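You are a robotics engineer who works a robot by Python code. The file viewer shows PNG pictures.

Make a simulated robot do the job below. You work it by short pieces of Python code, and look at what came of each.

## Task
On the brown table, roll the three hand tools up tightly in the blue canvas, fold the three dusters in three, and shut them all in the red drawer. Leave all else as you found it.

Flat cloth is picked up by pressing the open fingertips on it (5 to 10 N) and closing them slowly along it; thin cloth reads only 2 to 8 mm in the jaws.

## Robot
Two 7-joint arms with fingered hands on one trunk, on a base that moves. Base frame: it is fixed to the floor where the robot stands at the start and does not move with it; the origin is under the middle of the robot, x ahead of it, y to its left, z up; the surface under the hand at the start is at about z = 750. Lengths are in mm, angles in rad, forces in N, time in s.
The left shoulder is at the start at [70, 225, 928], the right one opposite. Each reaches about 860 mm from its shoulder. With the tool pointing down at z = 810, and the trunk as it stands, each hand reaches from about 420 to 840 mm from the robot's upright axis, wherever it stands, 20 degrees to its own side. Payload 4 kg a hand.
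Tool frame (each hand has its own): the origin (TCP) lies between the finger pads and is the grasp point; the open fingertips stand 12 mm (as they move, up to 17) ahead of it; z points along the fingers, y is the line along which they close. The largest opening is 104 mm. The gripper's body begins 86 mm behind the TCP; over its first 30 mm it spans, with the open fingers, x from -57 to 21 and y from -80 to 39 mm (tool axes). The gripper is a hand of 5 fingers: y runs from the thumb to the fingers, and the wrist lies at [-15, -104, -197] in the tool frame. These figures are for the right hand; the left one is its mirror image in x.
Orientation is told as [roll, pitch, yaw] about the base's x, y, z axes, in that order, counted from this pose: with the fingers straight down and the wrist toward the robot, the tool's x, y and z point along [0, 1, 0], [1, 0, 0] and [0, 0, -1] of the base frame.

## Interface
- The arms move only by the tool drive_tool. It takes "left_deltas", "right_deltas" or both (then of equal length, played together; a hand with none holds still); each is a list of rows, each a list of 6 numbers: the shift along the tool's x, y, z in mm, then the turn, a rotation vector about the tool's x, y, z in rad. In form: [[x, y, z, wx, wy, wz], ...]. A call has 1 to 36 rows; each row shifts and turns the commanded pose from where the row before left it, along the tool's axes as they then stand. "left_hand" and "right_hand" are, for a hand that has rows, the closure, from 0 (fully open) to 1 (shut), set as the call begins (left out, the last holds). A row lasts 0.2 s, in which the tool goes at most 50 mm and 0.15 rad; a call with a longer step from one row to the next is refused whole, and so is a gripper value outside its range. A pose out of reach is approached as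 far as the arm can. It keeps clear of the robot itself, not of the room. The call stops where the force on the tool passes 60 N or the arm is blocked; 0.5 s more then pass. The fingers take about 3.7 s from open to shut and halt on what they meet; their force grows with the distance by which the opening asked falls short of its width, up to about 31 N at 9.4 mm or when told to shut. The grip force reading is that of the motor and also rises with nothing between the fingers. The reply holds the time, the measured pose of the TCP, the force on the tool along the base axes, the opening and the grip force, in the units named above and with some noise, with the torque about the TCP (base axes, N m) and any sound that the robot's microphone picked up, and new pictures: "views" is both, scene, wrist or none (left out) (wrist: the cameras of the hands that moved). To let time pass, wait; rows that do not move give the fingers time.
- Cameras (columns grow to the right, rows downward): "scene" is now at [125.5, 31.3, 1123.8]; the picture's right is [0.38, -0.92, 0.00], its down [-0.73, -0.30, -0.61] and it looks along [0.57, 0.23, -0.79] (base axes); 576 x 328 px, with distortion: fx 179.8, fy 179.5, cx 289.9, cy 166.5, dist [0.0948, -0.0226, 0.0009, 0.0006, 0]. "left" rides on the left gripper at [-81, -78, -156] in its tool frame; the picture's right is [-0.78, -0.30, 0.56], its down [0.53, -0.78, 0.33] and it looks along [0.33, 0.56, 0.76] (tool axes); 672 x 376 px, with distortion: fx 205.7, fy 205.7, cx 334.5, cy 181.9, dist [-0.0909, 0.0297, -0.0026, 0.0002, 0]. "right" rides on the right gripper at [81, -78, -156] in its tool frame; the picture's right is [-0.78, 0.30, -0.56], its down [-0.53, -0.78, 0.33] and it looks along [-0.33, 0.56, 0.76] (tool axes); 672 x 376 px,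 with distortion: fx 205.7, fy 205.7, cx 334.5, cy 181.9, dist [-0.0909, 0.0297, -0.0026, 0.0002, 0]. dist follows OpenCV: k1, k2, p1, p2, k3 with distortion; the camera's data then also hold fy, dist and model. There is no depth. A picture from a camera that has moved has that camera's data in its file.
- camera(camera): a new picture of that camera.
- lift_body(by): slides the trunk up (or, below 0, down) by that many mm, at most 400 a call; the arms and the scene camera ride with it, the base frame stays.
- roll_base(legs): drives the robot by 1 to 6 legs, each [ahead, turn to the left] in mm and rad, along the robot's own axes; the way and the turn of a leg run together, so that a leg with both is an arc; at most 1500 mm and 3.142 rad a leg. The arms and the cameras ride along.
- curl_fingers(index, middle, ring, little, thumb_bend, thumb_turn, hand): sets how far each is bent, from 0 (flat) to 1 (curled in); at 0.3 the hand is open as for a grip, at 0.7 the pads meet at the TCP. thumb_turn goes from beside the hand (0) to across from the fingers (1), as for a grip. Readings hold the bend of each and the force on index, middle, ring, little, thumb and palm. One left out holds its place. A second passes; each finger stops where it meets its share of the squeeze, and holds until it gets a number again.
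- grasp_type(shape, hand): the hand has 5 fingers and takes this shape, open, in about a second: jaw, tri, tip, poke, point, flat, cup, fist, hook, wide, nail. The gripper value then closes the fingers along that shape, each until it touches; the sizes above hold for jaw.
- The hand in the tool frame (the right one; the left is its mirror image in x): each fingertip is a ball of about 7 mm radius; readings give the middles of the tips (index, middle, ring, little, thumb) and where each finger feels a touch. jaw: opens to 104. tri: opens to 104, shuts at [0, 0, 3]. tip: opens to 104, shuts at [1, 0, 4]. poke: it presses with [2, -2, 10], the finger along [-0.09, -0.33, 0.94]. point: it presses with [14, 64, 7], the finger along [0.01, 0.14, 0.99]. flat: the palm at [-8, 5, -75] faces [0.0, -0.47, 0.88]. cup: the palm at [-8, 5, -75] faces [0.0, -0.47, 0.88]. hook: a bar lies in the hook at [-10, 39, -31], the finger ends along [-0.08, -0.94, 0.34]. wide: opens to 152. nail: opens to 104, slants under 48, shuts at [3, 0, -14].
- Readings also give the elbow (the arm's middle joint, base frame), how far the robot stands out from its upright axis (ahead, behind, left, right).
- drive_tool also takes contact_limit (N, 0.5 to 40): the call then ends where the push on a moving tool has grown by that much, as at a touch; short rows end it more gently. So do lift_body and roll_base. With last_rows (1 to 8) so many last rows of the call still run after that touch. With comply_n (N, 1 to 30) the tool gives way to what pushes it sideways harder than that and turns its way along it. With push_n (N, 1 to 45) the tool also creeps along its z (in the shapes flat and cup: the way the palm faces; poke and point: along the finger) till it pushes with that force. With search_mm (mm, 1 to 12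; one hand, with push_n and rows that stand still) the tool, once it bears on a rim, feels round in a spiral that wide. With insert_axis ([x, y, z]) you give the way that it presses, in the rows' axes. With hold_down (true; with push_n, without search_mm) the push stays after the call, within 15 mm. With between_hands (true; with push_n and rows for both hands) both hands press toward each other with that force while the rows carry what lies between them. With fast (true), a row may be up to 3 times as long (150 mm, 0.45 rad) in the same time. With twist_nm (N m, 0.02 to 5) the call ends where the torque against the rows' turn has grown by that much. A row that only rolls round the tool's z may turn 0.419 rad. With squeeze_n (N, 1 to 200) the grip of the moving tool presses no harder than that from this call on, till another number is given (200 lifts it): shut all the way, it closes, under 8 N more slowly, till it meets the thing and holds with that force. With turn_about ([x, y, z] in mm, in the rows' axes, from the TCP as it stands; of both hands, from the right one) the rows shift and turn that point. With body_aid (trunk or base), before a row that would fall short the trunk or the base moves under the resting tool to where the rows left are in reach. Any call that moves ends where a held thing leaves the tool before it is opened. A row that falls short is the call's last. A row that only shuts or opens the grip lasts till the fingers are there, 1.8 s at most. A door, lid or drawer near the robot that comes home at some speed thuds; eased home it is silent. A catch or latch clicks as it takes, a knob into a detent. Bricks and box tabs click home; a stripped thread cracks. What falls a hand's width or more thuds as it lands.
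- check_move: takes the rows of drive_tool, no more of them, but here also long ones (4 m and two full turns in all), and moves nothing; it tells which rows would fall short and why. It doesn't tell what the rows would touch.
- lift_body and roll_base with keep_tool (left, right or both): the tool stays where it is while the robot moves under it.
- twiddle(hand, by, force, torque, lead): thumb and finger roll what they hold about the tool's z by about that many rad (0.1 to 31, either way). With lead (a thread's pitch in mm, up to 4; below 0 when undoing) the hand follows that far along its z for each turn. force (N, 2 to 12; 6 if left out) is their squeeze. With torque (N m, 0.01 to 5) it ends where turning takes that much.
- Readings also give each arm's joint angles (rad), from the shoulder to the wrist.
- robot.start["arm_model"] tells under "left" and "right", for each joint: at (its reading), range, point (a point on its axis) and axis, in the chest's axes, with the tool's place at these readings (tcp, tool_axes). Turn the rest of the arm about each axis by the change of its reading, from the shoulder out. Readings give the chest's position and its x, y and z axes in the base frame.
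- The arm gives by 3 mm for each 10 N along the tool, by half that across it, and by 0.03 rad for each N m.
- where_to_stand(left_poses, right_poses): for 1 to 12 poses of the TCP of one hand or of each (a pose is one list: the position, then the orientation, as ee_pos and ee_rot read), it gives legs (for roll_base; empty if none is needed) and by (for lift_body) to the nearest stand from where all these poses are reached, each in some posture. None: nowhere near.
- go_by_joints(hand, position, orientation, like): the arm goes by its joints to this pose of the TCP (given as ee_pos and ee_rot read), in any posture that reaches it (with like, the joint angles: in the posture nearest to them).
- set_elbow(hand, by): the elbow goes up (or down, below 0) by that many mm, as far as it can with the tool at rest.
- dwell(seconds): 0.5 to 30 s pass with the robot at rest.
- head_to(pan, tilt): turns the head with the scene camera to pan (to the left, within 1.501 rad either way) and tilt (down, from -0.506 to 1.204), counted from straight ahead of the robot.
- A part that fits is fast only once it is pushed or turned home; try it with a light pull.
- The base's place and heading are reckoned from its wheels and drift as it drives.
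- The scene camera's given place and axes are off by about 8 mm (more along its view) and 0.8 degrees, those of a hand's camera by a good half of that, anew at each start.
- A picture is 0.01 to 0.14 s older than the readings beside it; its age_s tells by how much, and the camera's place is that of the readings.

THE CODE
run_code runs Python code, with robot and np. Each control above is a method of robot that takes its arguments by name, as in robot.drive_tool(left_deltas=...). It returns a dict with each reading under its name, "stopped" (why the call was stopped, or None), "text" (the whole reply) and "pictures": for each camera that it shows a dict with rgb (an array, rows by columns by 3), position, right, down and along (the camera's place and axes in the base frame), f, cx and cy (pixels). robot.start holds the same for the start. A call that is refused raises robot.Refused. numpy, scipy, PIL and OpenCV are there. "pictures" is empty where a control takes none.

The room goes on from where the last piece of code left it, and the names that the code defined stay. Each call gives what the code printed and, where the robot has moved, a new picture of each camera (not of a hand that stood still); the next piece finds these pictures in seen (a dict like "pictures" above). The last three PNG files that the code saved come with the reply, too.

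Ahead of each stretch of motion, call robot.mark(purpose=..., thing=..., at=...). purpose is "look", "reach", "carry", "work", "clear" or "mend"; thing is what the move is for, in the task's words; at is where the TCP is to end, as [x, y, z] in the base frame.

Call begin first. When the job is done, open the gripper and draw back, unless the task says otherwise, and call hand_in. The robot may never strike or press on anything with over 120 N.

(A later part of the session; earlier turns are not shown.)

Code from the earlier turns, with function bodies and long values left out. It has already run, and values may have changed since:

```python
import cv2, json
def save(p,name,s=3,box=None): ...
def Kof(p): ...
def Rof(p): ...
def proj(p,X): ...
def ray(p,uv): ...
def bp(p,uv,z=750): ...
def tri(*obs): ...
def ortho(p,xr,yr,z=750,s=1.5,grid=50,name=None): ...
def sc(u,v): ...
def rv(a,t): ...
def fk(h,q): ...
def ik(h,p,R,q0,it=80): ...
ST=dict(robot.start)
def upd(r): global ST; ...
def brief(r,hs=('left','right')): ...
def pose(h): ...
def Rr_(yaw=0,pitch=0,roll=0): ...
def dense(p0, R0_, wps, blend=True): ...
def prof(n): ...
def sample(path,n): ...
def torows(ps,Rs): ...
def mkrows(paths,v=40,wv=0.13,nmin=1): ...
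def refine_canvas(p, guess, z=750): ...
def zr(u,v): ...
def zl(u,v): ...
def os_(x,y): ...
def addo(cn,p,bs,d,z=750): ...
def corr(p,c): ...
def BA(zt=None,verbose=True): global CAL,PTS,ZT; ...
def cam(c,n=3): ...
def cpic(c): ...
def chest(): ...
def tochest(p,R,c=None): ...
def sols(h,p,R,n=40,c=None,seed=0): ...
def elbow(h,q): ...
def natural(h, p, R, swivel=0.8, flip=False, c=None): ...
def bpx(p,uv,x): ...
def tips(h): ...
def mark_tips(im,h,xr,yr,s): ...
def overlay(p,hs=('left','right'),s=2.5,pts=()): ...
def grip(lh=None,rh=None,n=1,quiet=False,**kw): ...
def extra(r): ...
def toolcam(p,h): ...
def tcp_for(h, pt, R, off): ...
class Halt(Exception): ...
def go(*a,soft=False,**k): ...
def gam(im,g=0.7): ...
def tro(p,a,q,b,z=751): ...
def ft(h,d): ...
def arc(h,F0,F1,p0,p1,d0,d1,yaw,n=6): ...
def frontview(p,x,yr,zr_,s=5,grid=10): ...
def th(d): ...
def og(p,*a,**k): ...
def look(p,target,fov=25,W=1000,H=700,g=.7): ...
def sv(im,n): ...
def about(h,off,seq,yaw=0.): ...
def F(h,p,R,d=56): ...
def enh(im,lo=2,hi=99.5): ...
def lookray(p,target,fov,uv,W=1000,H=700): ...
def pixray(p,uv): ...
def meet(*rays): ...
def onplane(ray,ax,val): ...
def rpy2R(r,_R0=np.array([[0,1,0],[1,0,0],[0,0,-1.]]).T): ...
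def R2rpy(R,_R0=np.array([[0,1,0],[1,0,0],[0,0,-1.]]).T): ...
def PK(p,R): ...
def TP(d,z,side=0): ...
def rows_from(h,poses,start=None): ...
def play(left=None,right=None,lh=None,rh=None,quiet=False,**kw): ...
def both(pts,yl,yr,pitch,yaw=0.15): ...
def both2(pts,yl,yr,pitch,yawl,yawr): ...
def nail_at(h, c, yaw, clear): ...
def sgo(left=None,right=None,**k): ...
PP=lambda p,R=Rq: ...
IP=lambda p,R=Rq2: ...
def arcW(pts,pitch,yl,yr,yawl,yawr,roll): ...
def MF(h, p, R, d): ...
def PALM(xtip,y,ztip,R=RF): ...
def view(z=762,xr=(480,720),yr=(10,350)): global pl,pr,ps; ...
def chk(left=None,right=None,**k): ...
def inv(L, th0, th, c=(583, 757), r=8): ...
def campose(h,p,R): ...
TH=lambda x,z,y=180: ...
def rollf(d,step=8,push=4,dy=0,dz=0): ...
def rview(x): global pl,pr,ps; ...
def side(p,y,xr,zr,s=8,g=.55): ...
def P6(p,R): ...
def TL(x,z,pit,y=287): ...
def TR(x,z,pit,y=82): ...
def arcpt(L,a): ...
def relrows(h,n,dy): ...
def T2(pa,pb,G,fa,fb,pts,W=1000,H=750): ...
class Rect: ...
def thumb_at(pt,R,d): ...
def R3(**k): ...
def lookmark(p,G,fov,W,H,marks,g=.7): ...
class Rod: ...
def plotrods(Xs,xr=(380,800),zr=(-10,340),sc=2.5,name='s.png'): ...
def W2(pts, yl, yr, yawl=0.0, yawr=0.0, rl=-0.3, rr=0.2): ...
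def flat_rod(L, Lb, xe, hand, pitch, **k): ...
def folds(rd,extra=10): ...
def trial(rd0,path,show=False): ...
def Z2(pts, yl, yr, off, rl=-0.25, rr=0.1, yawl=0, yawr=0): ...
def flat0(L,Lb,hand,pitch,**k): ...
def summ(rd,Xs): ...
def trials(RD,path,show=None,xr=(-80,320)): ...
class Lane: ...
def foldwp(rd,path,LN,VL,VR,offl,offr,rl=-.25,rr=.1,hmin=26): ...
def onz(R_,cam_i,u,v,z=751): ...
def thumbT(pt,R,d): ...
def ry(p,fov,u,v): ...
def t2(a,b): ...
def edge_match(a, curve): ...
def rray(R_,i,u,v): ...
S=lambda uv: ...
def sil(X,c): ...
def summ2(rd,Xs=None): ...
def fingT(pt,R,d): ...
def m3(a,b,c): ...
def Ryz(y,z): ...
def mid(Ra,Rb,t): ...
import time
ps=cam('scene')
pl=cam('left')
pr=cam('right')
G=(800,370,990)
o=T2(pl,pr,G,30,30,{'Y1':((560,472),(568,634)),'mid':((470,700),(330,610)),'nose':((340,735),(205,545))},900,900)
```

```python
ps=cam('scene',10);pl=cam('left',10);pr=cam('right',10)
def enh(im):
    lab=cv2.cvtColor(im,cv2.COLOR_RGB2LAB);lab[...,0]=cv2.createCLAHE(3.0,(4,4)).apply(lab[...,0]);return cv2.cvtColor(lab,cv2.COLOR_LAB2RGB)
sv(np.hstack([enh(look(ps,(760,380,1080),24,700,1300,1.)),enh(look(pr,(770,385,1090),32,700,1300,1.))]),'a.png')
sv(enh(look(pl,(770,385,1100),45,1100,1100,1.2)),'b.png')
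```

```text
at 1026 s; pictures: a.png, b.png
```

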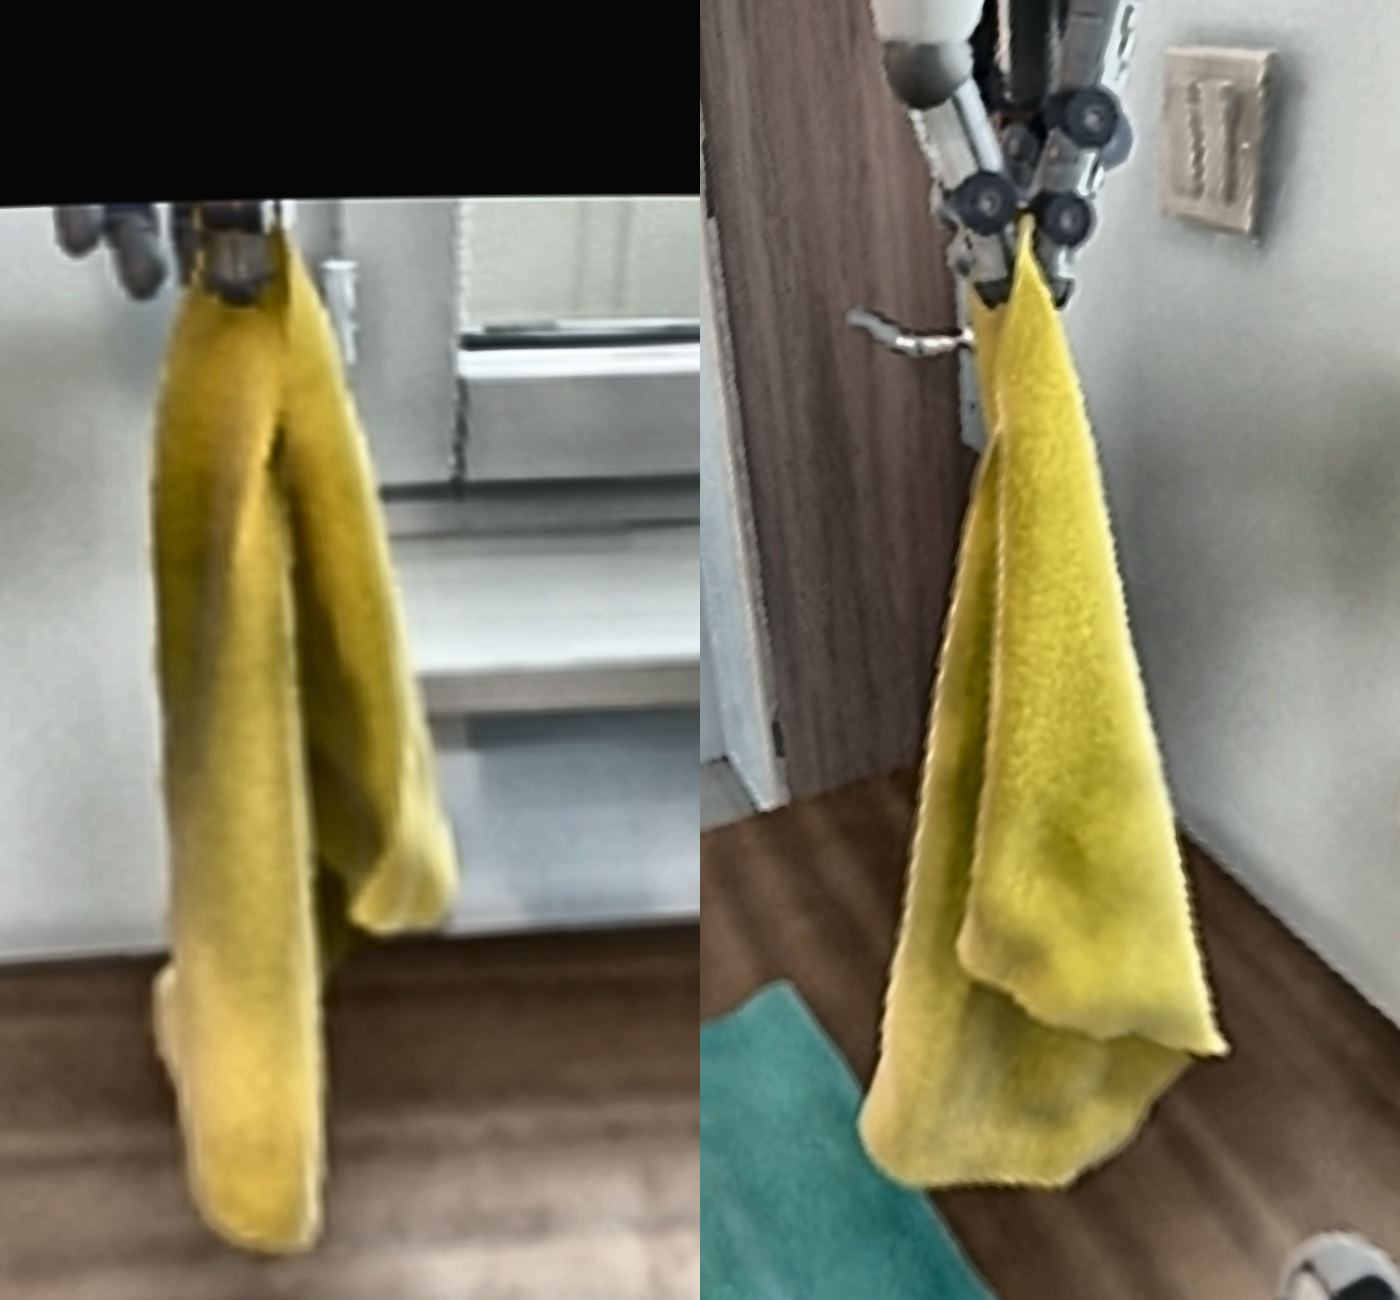

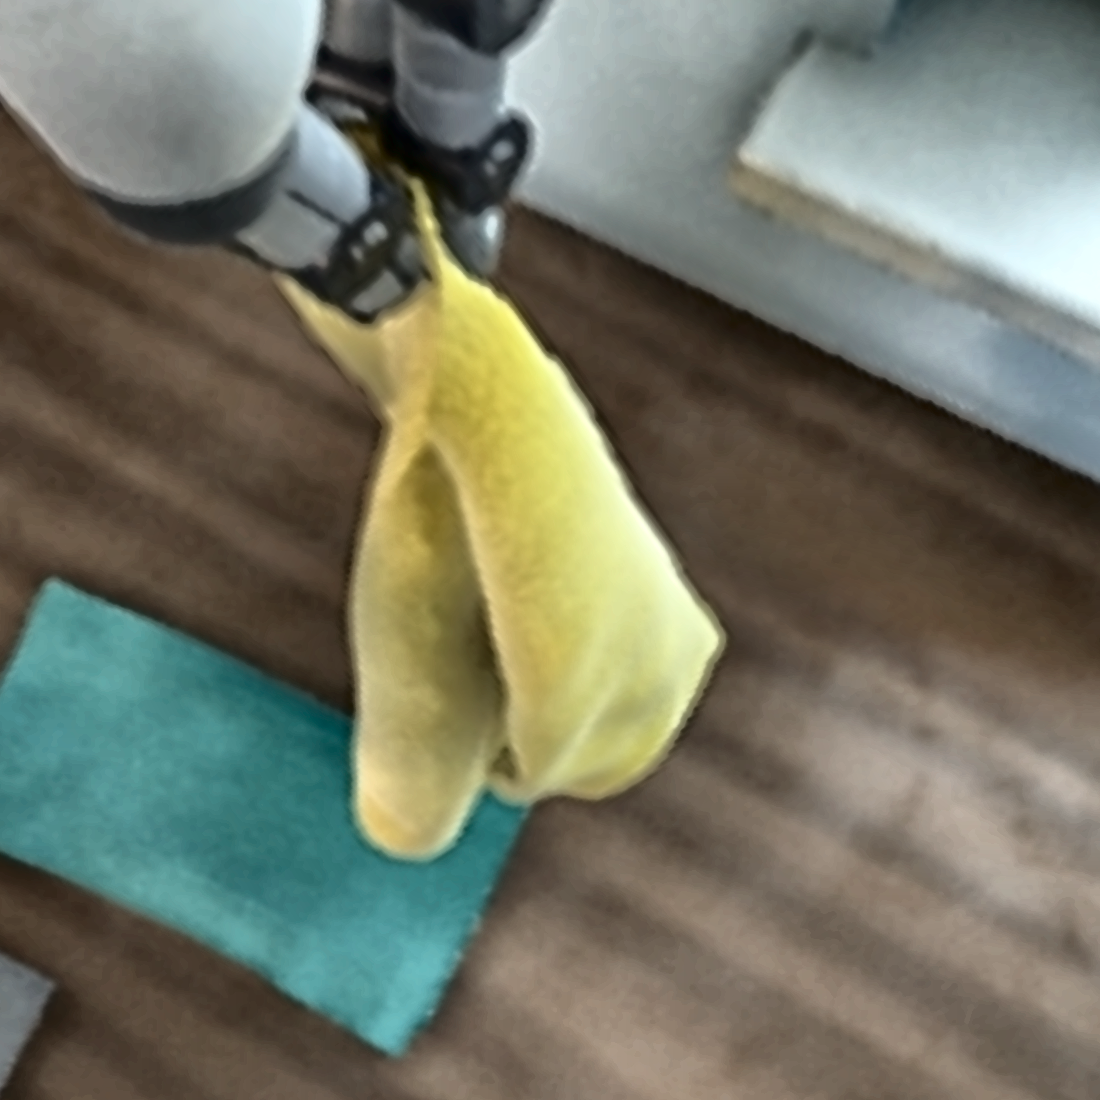

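```python
for p,R in [((772,440,1200),Rr_(0,.1,.7)),((772,440,1200),Rr_(0,.1,1.0)),((772,440,1200),Rr_(0.3,.1,.8)),((772,440,1200),Rr_(0,.3,.8))]:
    print(chk(left=[(p,R)]))
robot.mark(purpose='work',thing='yellow duster',at=[772,440,1200])
r=sgo(left=[((772,440,1200),Rr_(0,.15,.8))],v=20,wv=.1,hold=3,soft=True)
time.sleep(2)
ps=cam('scene',5);pl=cam('left',5);pr=cam('right',5)
G=(772,410,1060)
sv(np.hstack([enh(look(ps,G,26,700,1200,1.)),enh(look(pr,G,32,700,1200,1.))]),'a.png')
sv(enh(look(pl,G,60,900,900,1.2)),'b.png')
```

```text
every row is in reach
every row is in reach
left hand would fall short: row 8 (row 8: the arm would meet the robot's body; short by 3.0 mm and 0.087 rad; the last pose is in reach with the trunk moved by 100.0 mm; with body_aid the robot looks for a place from which the rows are in reach)
every row is in reach
t=1028.9 stop=None
  left p=[772.2, 440.3, 1199.8] rot=[0.794, 0.145, 0.004] F=[1.4, 0.5, -3.4] w=0.0 g=20.0 ff=[0.1, 0.1, 0.1, 0.0, 0.0, 0.1]
   >> left_mean force: [1.38, 0.37, -3.38]
   >> right_mean force: [-2.88, -3.65, -1.75]
   >> stops so far: 1
at 1032 s; pictures: scene, left, a.png, b.png
```

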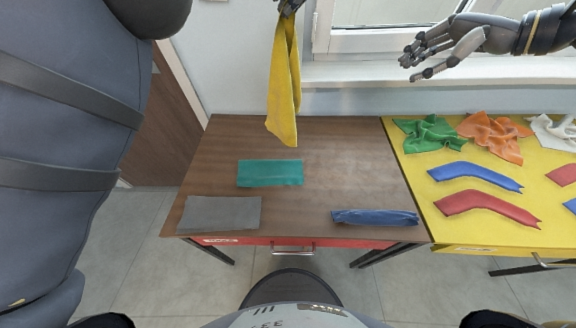

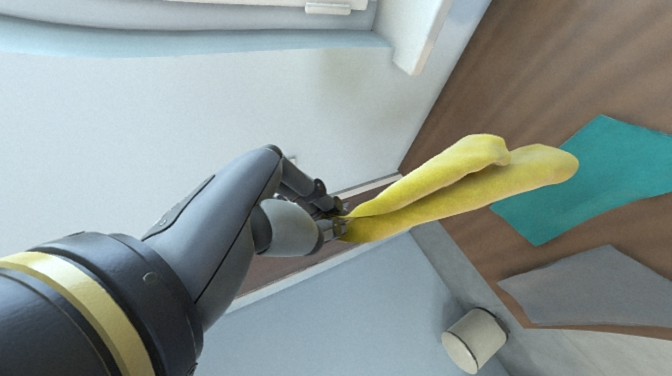

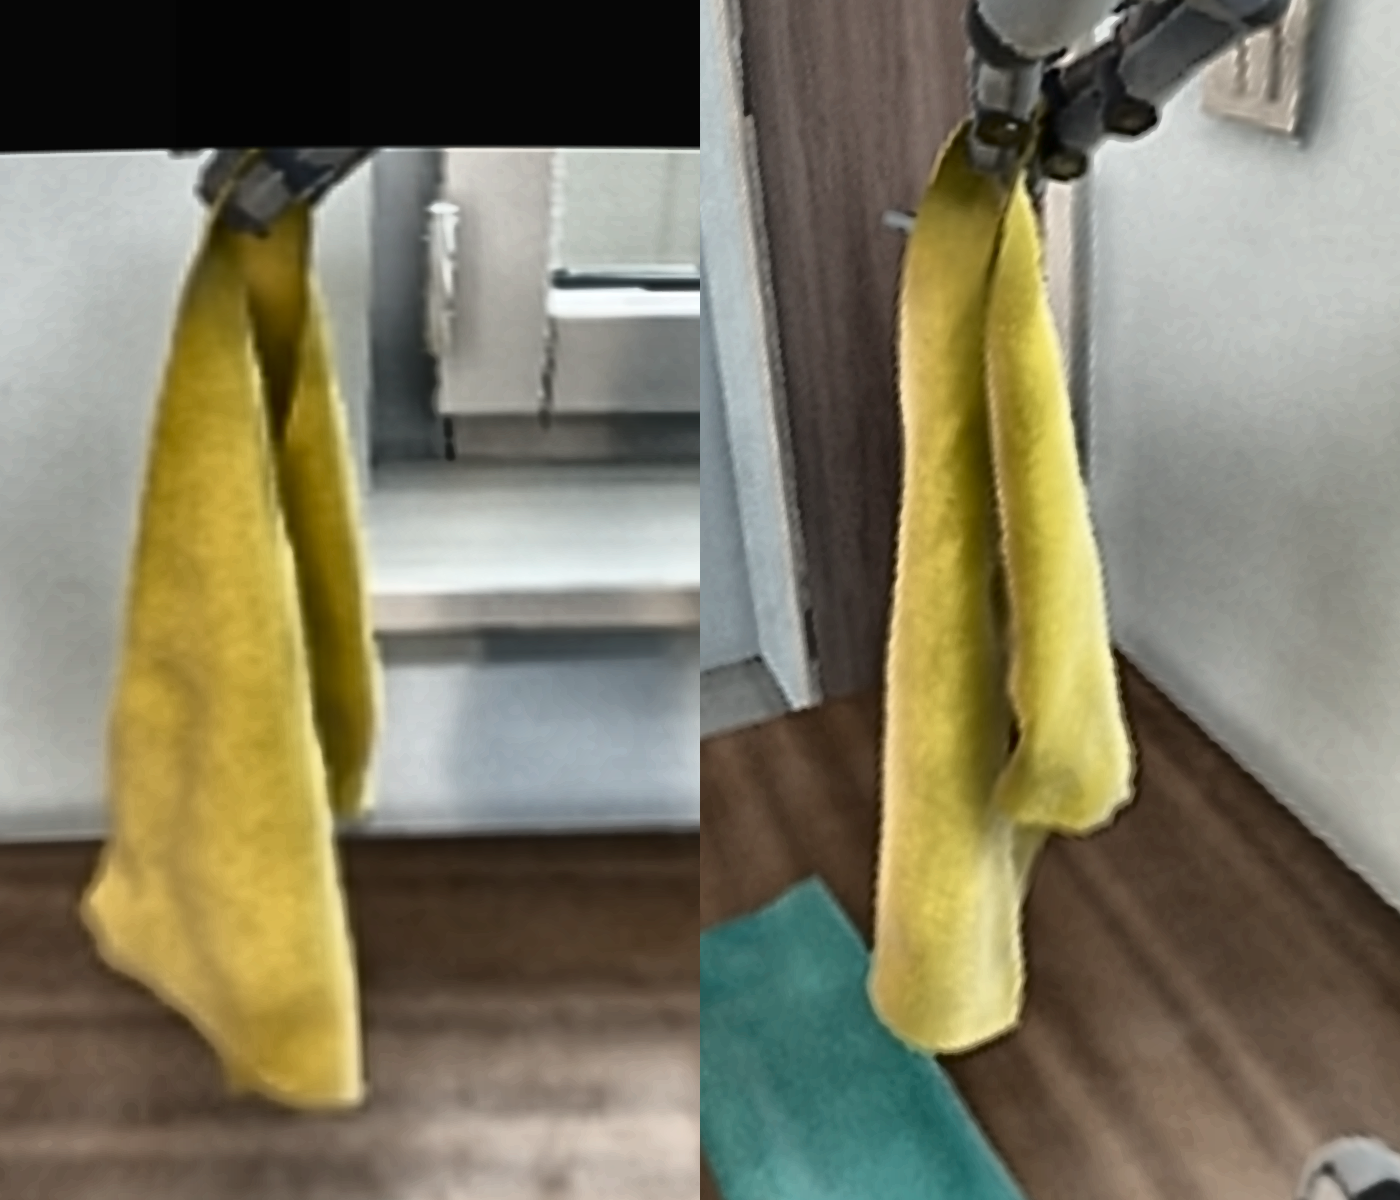

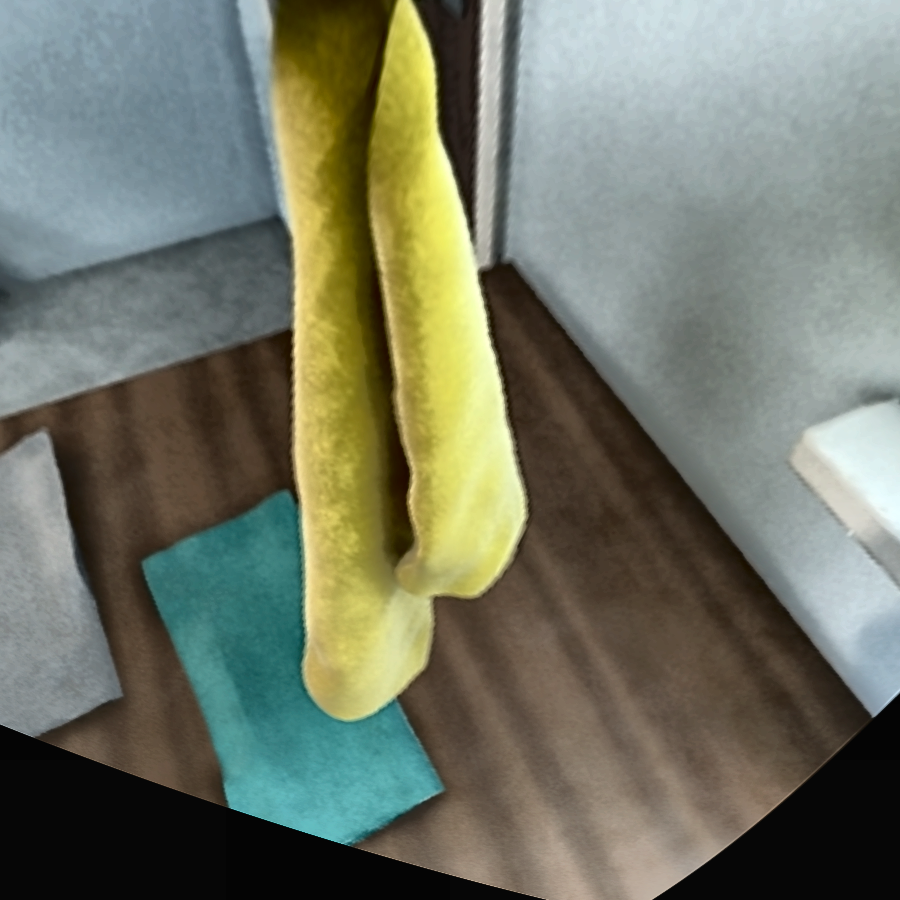

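```python
def HS(psi,up=0.,tilt=0.):
    z=np.array([np.cos(psi)*np.cos(up),np.sin(psi)*np.cos(up),np.sin(up)]);y=np.array([np.sin(psi),-np.cos(psi),0.])
    x=np.cross(y,z);y=y*np.cos(tilt)+x*np.sin(tilt)
    return Ryz(y,z)
for yaw,ro in[(0,-.3),(.3,-.3),(.5,-.3),(.7,-.3),(.5,-.6)]:
    print('L',yaw,ro,chk(left=[((810,370,1210),Rr_(yaw,0.1,ro))]))
for psi in(0.2,.5,.8,1.1):
    R=HS(psi);T=np.array([780,330,990.])
    print('R',psi,R2rpy(R).round(2),chk(right=[(T-110*R[:,2]+[0,0,60],R),(T+[0,0,80],R),(T,R)]))
```

```text
L 0 -0.3 every row is in reach
L 0.3 -0.3 every row is in reach
L 0.5 -0.3 every row is in reach
L 0.7 -0.3 every row is in reach
L 0.5 -0.6 every row is in reach
R 0.2 [ 1.57  0.   -1.37] right hand would fall short: row 11, 12, 13, 14, 15, 16, 17, 18, 19 (row 11: joint 4 at its end (1 is at the shoulder); short by 7.0 mm and 0.087 rad; another posture of the arm reaches the last pose; with body_aid the robot looks for a place from which the ro
R 0.5 [ 1.57  0.   -1.07] every row is in reach
R 0.8 [ 1.57  0.   -0.77] every row is in reach
R 1.1 [ 1.57  0.   -0.47] every row is in reach
at 1032 s; pictures: scene
```

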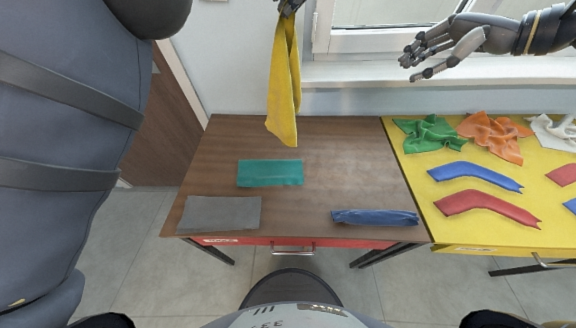

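```python
robot.mark(purpose='reach',thing='yellow duster',at=[705,235,1050])
r=sgo(left=[((820,390,1215),Rr_(.7,.1,-.5))],right=[((705,235,1050),HS(.8))],v=20,wv=.1,hold=3,soft=True)
print(ST['left_elbow'],ST['right_elbow'],ST['right_joint angles'])
time.sleep(2.5)
ps=cam('scene',5);pl=cam('left',5);pr=cam('right',5)
G=(810,360,1060)
sv(np.hstack([enh(look(ps,G,26,700,1200,1.)),enh(look(pr,G,45,700,1200,1.))]),'a.png')
sv(enh(look(pl,G,50,900,900,1.2)),'b.png')
```

```text
t=1036.2 stop=None
  left p=[820.1, 389.9, 1214.4] rot=[-0.496, 0.099, 0.696] F=[0.9, -0.3, -0.1] w=0.0 g=20.0 ff=[0.1, 0.0, 0.0, 0.0, 0.0, 0.0]
  right p=[705.3, 235.2, 1050.0] rot=[1.571, 0.0, -0.768] F=[-3.6, -2.8, 2.4] w=36.6 g=0.0 ff=[0.1, 0.1, 0.1, 0.1, 0.0, 0.0]
   >> left_mean force: [0.87, -0.31, -0.09]
   >> right_mean force: [-3.54, -2.99, 2.39]
   >> stops so far: 1
[535.0, 666.0, 1282.0] [332.0, -98.0, 1008.0] [0.428, 1.133, -0.744, 2.407, -0.377, -0.927, 2.993]
at 1041 s; pictures: scene, right, left, a.png, b.png
```

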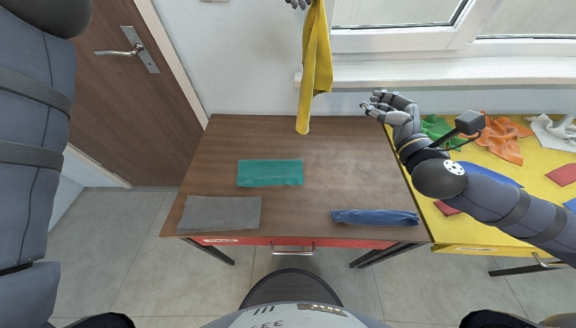

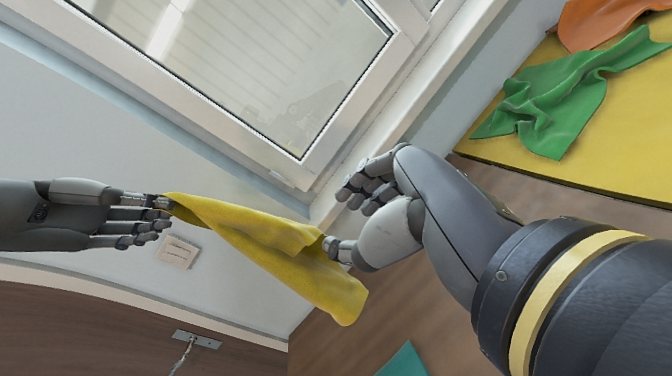

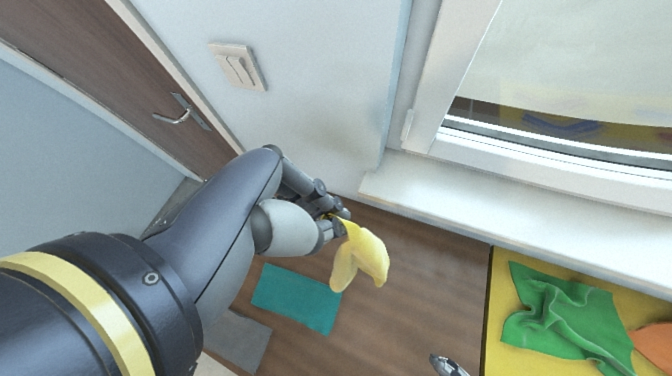

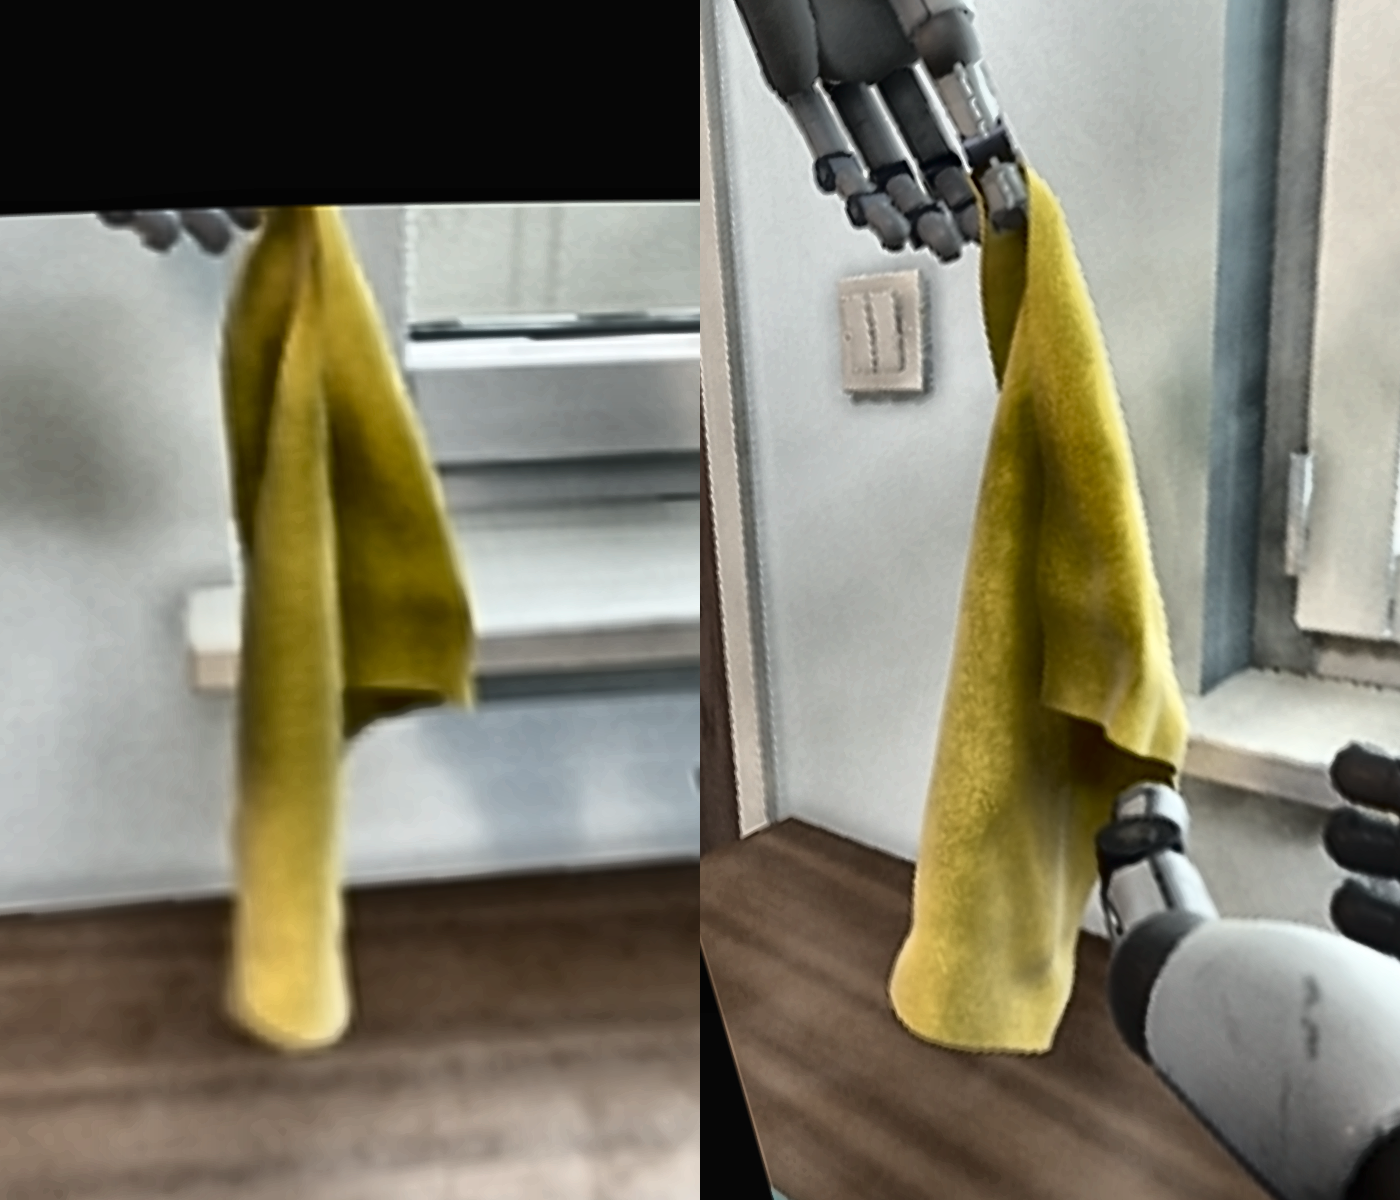

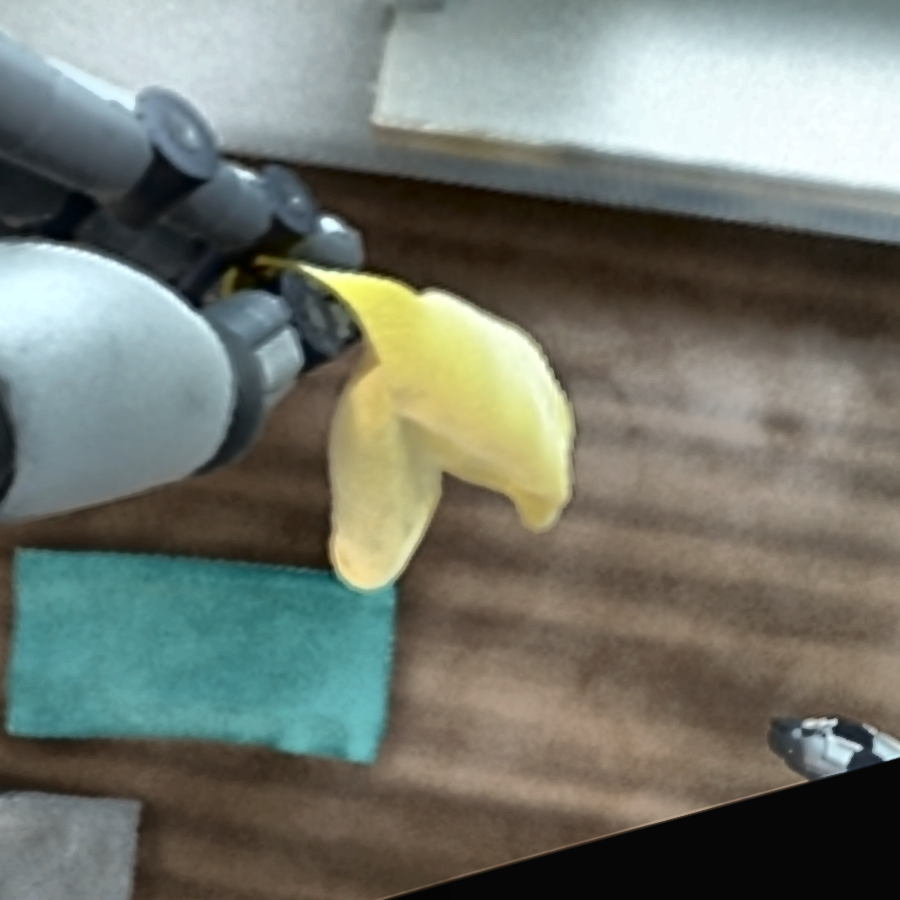

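```python
ps=cam('scene',10);pl=cam('left',10);pr=cam('right',10)
G=(815,335,1005)
sv(np.hstack([enh(look(ps,G,15,900,900,.8)),enh(look(pr,G,26,900,900,.8))]),'a.png')
sv(enh(look(pl,G,26,900,900,1.2)),'b.png')
print(ps['position'],pr['position'],pl['position'])
```

```text
[ 309.02982436  423.93436674 1325.64191733] [ 535.51795466  177.52823824 1135.45026319] [ 775.119565    355.15179918 1396.88607933]
at 1041 s; pictures: a.png, b.png
```

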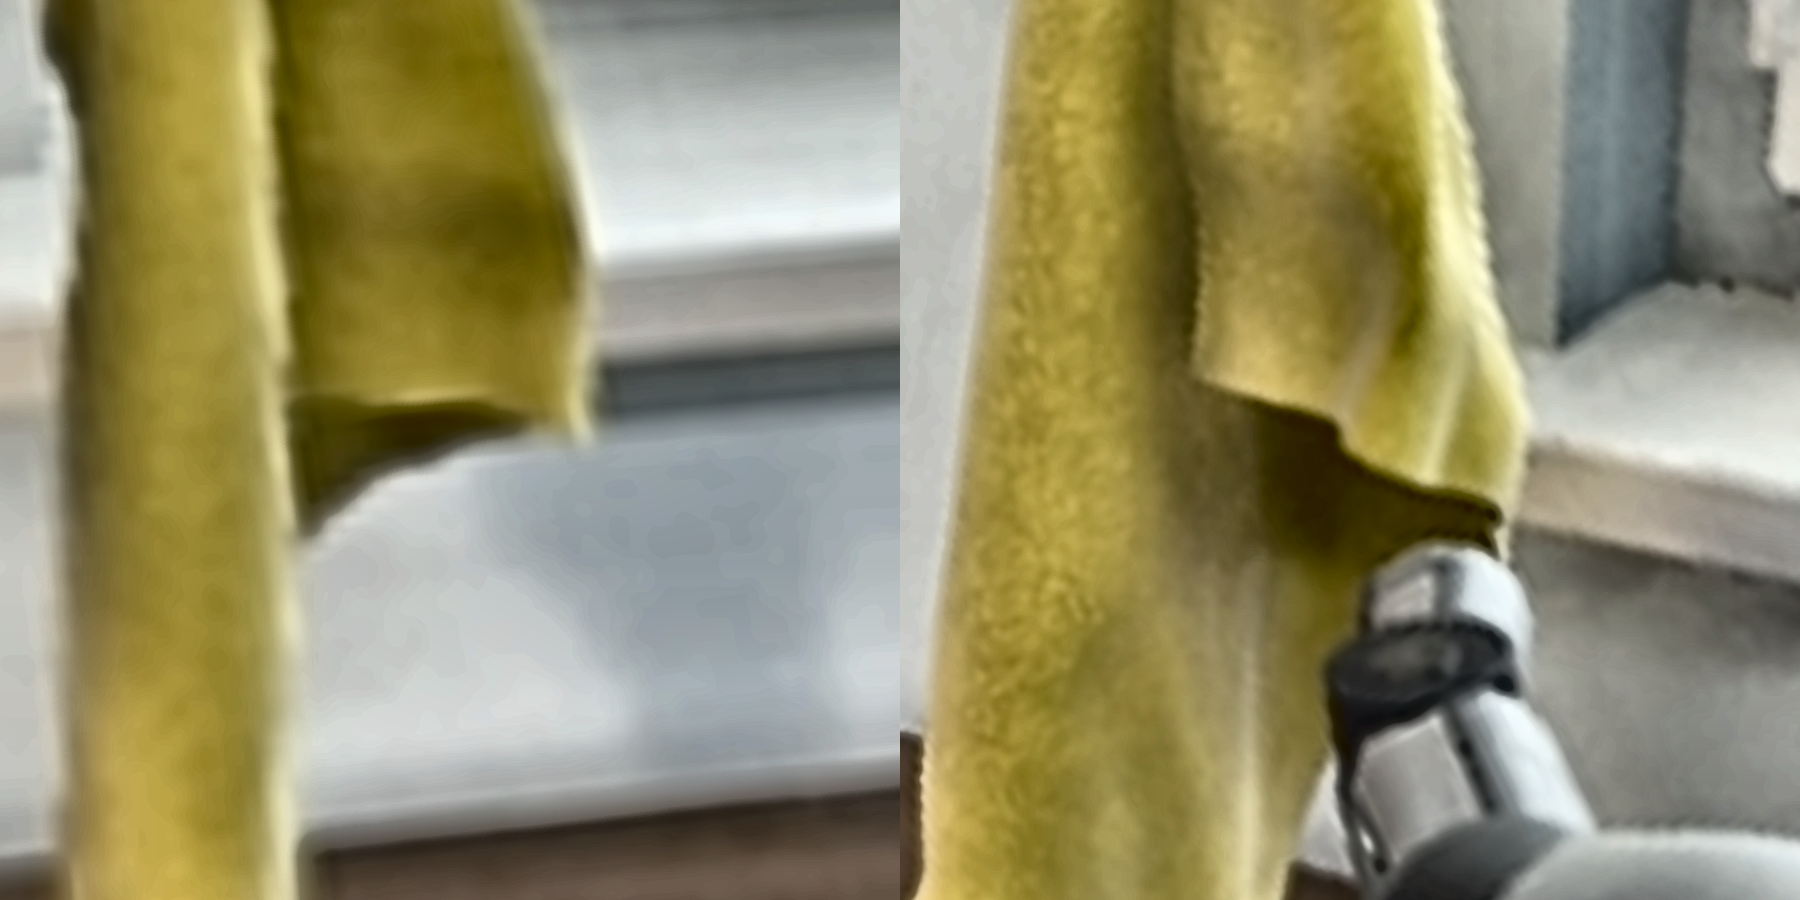

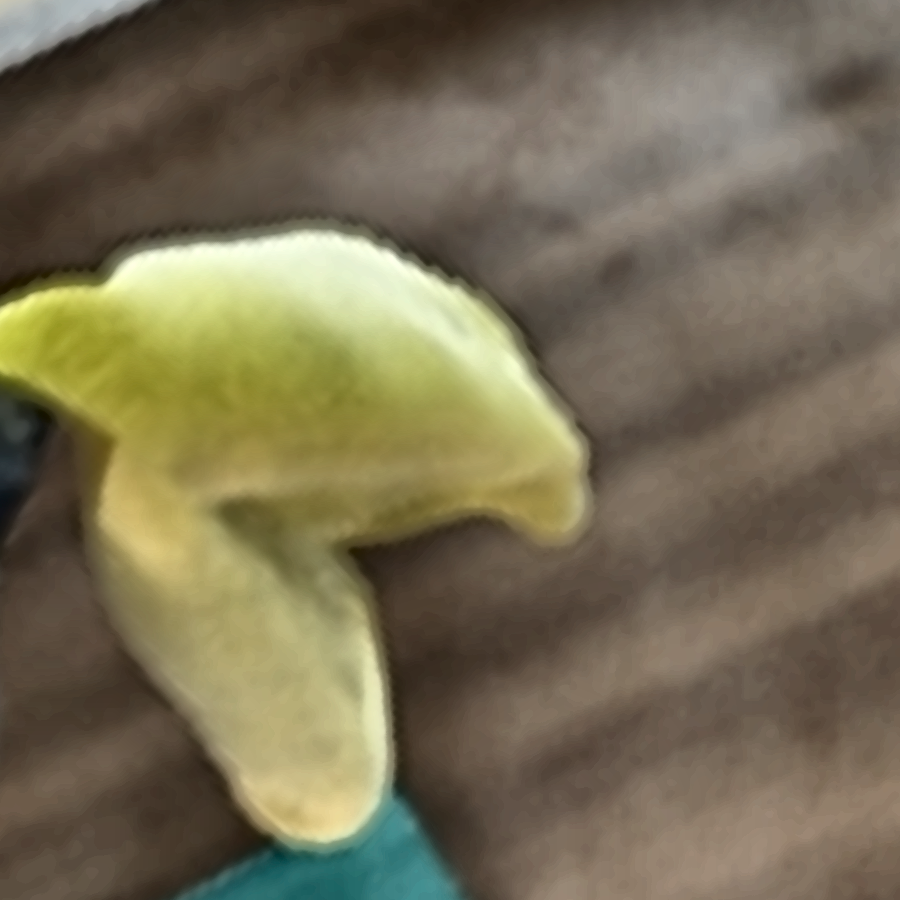

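```python
def onplanes(ray,ax,vals): return [onplane(ray,ax,v) for v in vals]
def epi(pa,fa,ua,pb,fb,ts):
    o,d=lookray(pa,G,fa,ua,900,900);out=[]
    a=np.array(G,float)-pb['position'];a/=np.linalg.norm(a);rt=np.cross(a,[0,0,1.]);rt/=np.linalg.norm(rt);dn=np.cross(a,rt);f=450/np.tan(np.radians(fb)/2)
    for t in ts:
        X=o+d*t;q=X-pb['position'];out.append((450+f*(q@rt)/(q@a),450+f*(q@dn)/(q@a),X))
    return out
ims=enh(look(ps,G,15,900,900,.8));iml=enh(look(pl,G,26,900,900,1.2))
for k,(u,col) in enumerate([((295,378),(255,0,0)),((430,415),(0,0,255)),((445,450),(0,255,255)),((535,487),(255,0,255)),((600,515),(0,200,0))]):
    ts=np.arange(310,440,10)
    for im,pb,fb in((ims,ps,15),(iml,pl,26)):
        for t,(a,b,X) in zip(ts,epi(pr,26,u,pb,fb,ts)):
            cv2.circle(im,(int(a),int(b)),3,col,-1);cv2.putText(im,str(t),(int(a)-10,int(b)-6),0,.35,col,1)
    o,d=lookray(pr,G,26,u,900,900);print(k,[(o+d*t).round(0) for t in(340,360,380)])
sv(np.hstack([ims,iml]),'a.png')
```

```text
0 [array([ 800.,  357., 1019.]), array([ 815.,  368., 1013.]), array([ 831.,  378., 1006.])]
1 [array([ 810.,  336., 1013.]), array([ 826.,  346., 1006.]), array([842., 355., 999.])]
2 [array([ 809.,  333., 1007.]), array([ 826.,  342., 1000.]), array([842., 351., 992.])]
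3 [array([ 815.,  318., 1002.]), array([831., 326., 994.]), array([848., 334., 986.])]
4 [array([818., 307., 997.]), array([835., 314., 989.]), array([851., 322., 981.])]
at 1041 s; pictures: a.png
```

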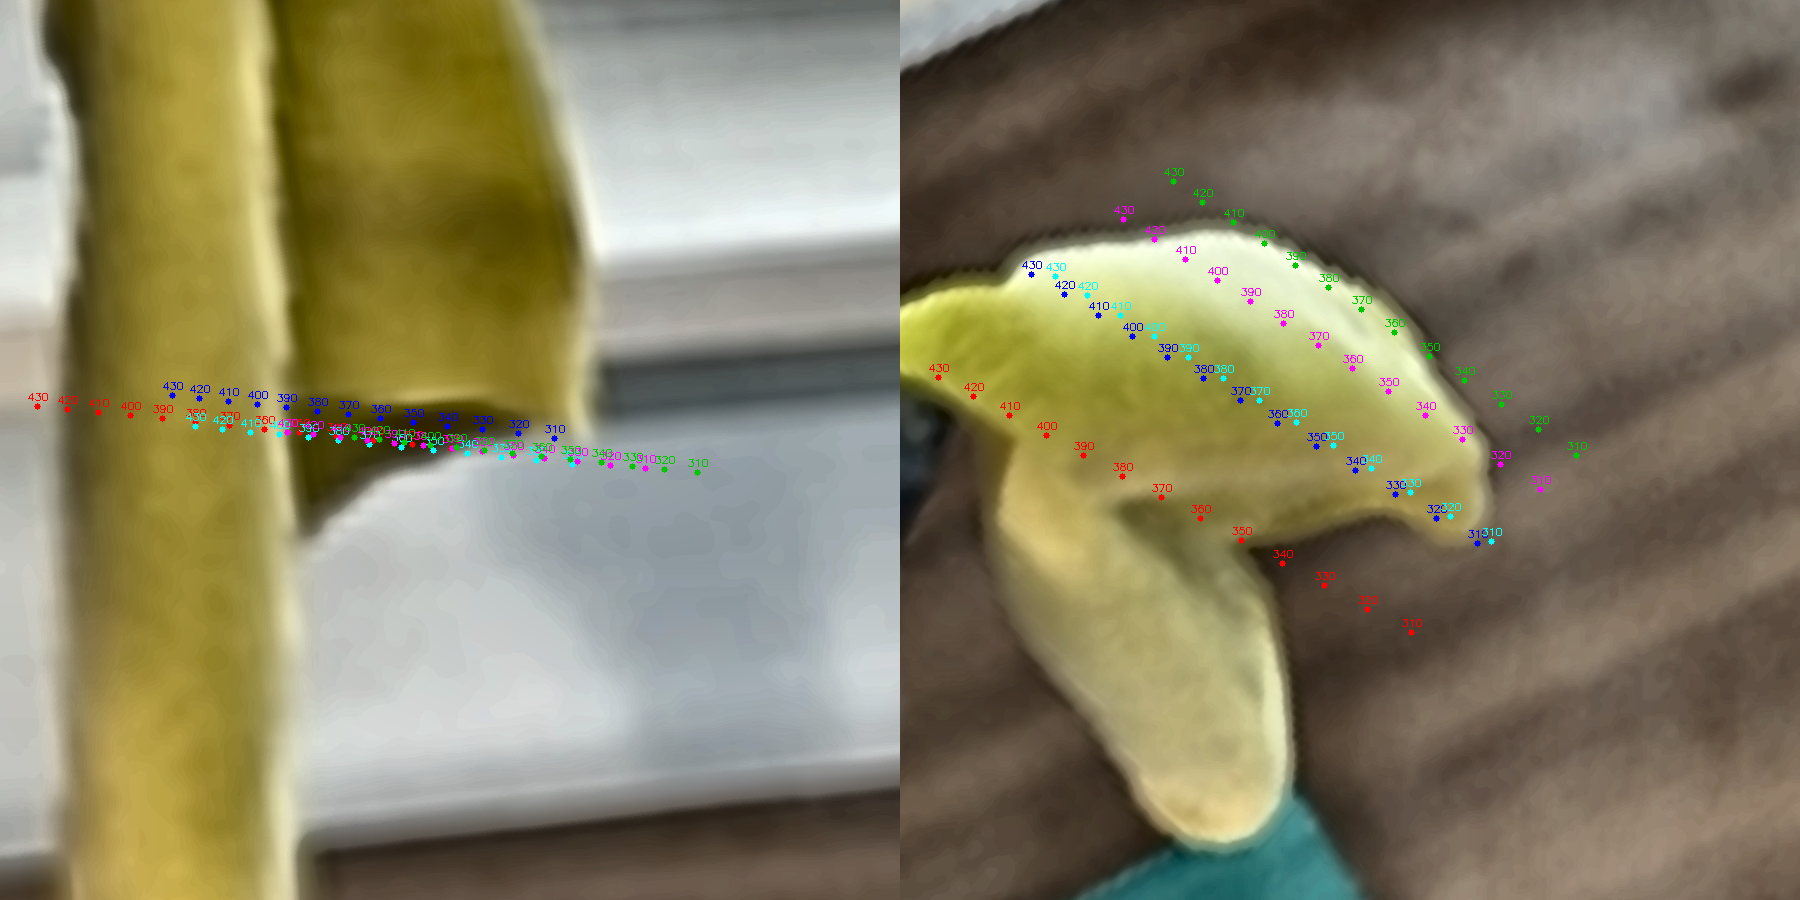

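```python
for psi,up,tl in[(.6,.65,.35),(.8,.65,.35),(.8,.8,.35),(.6,.65,.6),(.9,.6,.2)]:
    R=HS(psi,up,tl);d=52
    W=[(thumbT(p,R,d),R) for p in[(770,305,975),(818,338,990),(824,340,1020),(770,288,1050)]]
    wr=W[1][0]+R@np.array([-15,-104,-197]);tb=W[2][0]+R@np.array([0,-68,-85]);ft=W[2][0]+R@np.array([6,d/2,4]);lf=W[2][0]+R@np.array([-43,d/2,-12])
    print(psi,up,tl,'wrist',wr.round(),'thumb base',tb.round(),'index',ft.round(),'little',lf.round(),chk(right=W))
```

```text
0.6 0.65 0.35 wrist [669. 318. 836.] thumb base [751. 338. 955.] index [ 839.  294. 1039.] little [861. 288. 993.] every row is in reach
0.8 0.65 0.35 wrist [675. 289. 836.] thumb base [753. 323. 955.] index [ 848.  298. 1039.] little [871. 297. 993.] every row is in reach
0.8 0.8 0.35 wrist [692. 307. 818.] thumb base [760. 331. 947.] index [ 846.  296. 1037.] little [874. 300. 994.] every row is in reach
0.6 0.65 0.6 wrist [683. 314. 824.] thumb base [758. 337. 948.] index [ 830.  296. 1048.] little [ 855.  280. 1006.] every row is in reach
0.9 0.6 0.2 wrist [668. 268. 852.] thumb base [750. 312. 963.] index [ 858.  303. 1034.] little [874. 307. 985.] every row is in reach
at 1041 s; pictures: scene
```

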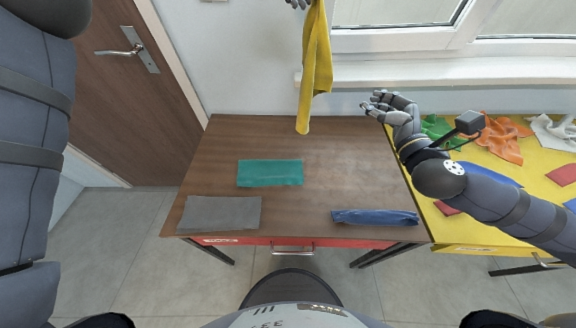

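```python
robot.mark(purpose='reach',thing='yellow duster',at=[828,322,1075])
r=upd(robot.lift_body(by=70))
DZ=np.array([0,0,70.])
RH=HS(.75,.65,.35);d=52
r=sgo(right=[(thumbT(np.array([765,300,975])+DZ,RH,d),RH),(thumbT(np.array([812,334,985])+DZ,RH,d),RH)],v=22,wv=.1)
print(ST['right_elbow'],ST['right_joint angles'],pose('left')[0],tips('right').round())
ps=cam('scene',5);pl=cam('left',5);pr=cam('right',5)
G=np.array((815,335,1005))+DZ
sv(np.hstack([enh(look(ps,G,18,800,800,.8)),enh(look(pr,G,55,800,800,.8))]),'a.png')
sv(enh(look(pl,G,30,800,800,1.2)),'b.png')
```

```text
t=1048.1 stop=None
  right p=[823.3, 311.2, 1061.7] rot=[2.253, -0.277, -1.042] F=[-5.4, -1.5, -0.1] w=36.6 g=0.1 ff=[0.1, 0.0, 0.1, 0.0, 0.0, 0.0]
   >> stops so far: 1
[369.0, 207.0, 903.0] [0.318, -0.017, -0.267, 1.323, 0.501, 0.73, 1.18] [ 819.8  390.4 1284.7] [[ 833.  292. 1076.]
 [ 845.  294. 1063.]
 [ 854.  295. 1047.]
 [ 858.  287. 1030.]
 [ 812.  334. 1055.]]
at 1048 s; pictures: scene, right, left, a.png, b.png
```

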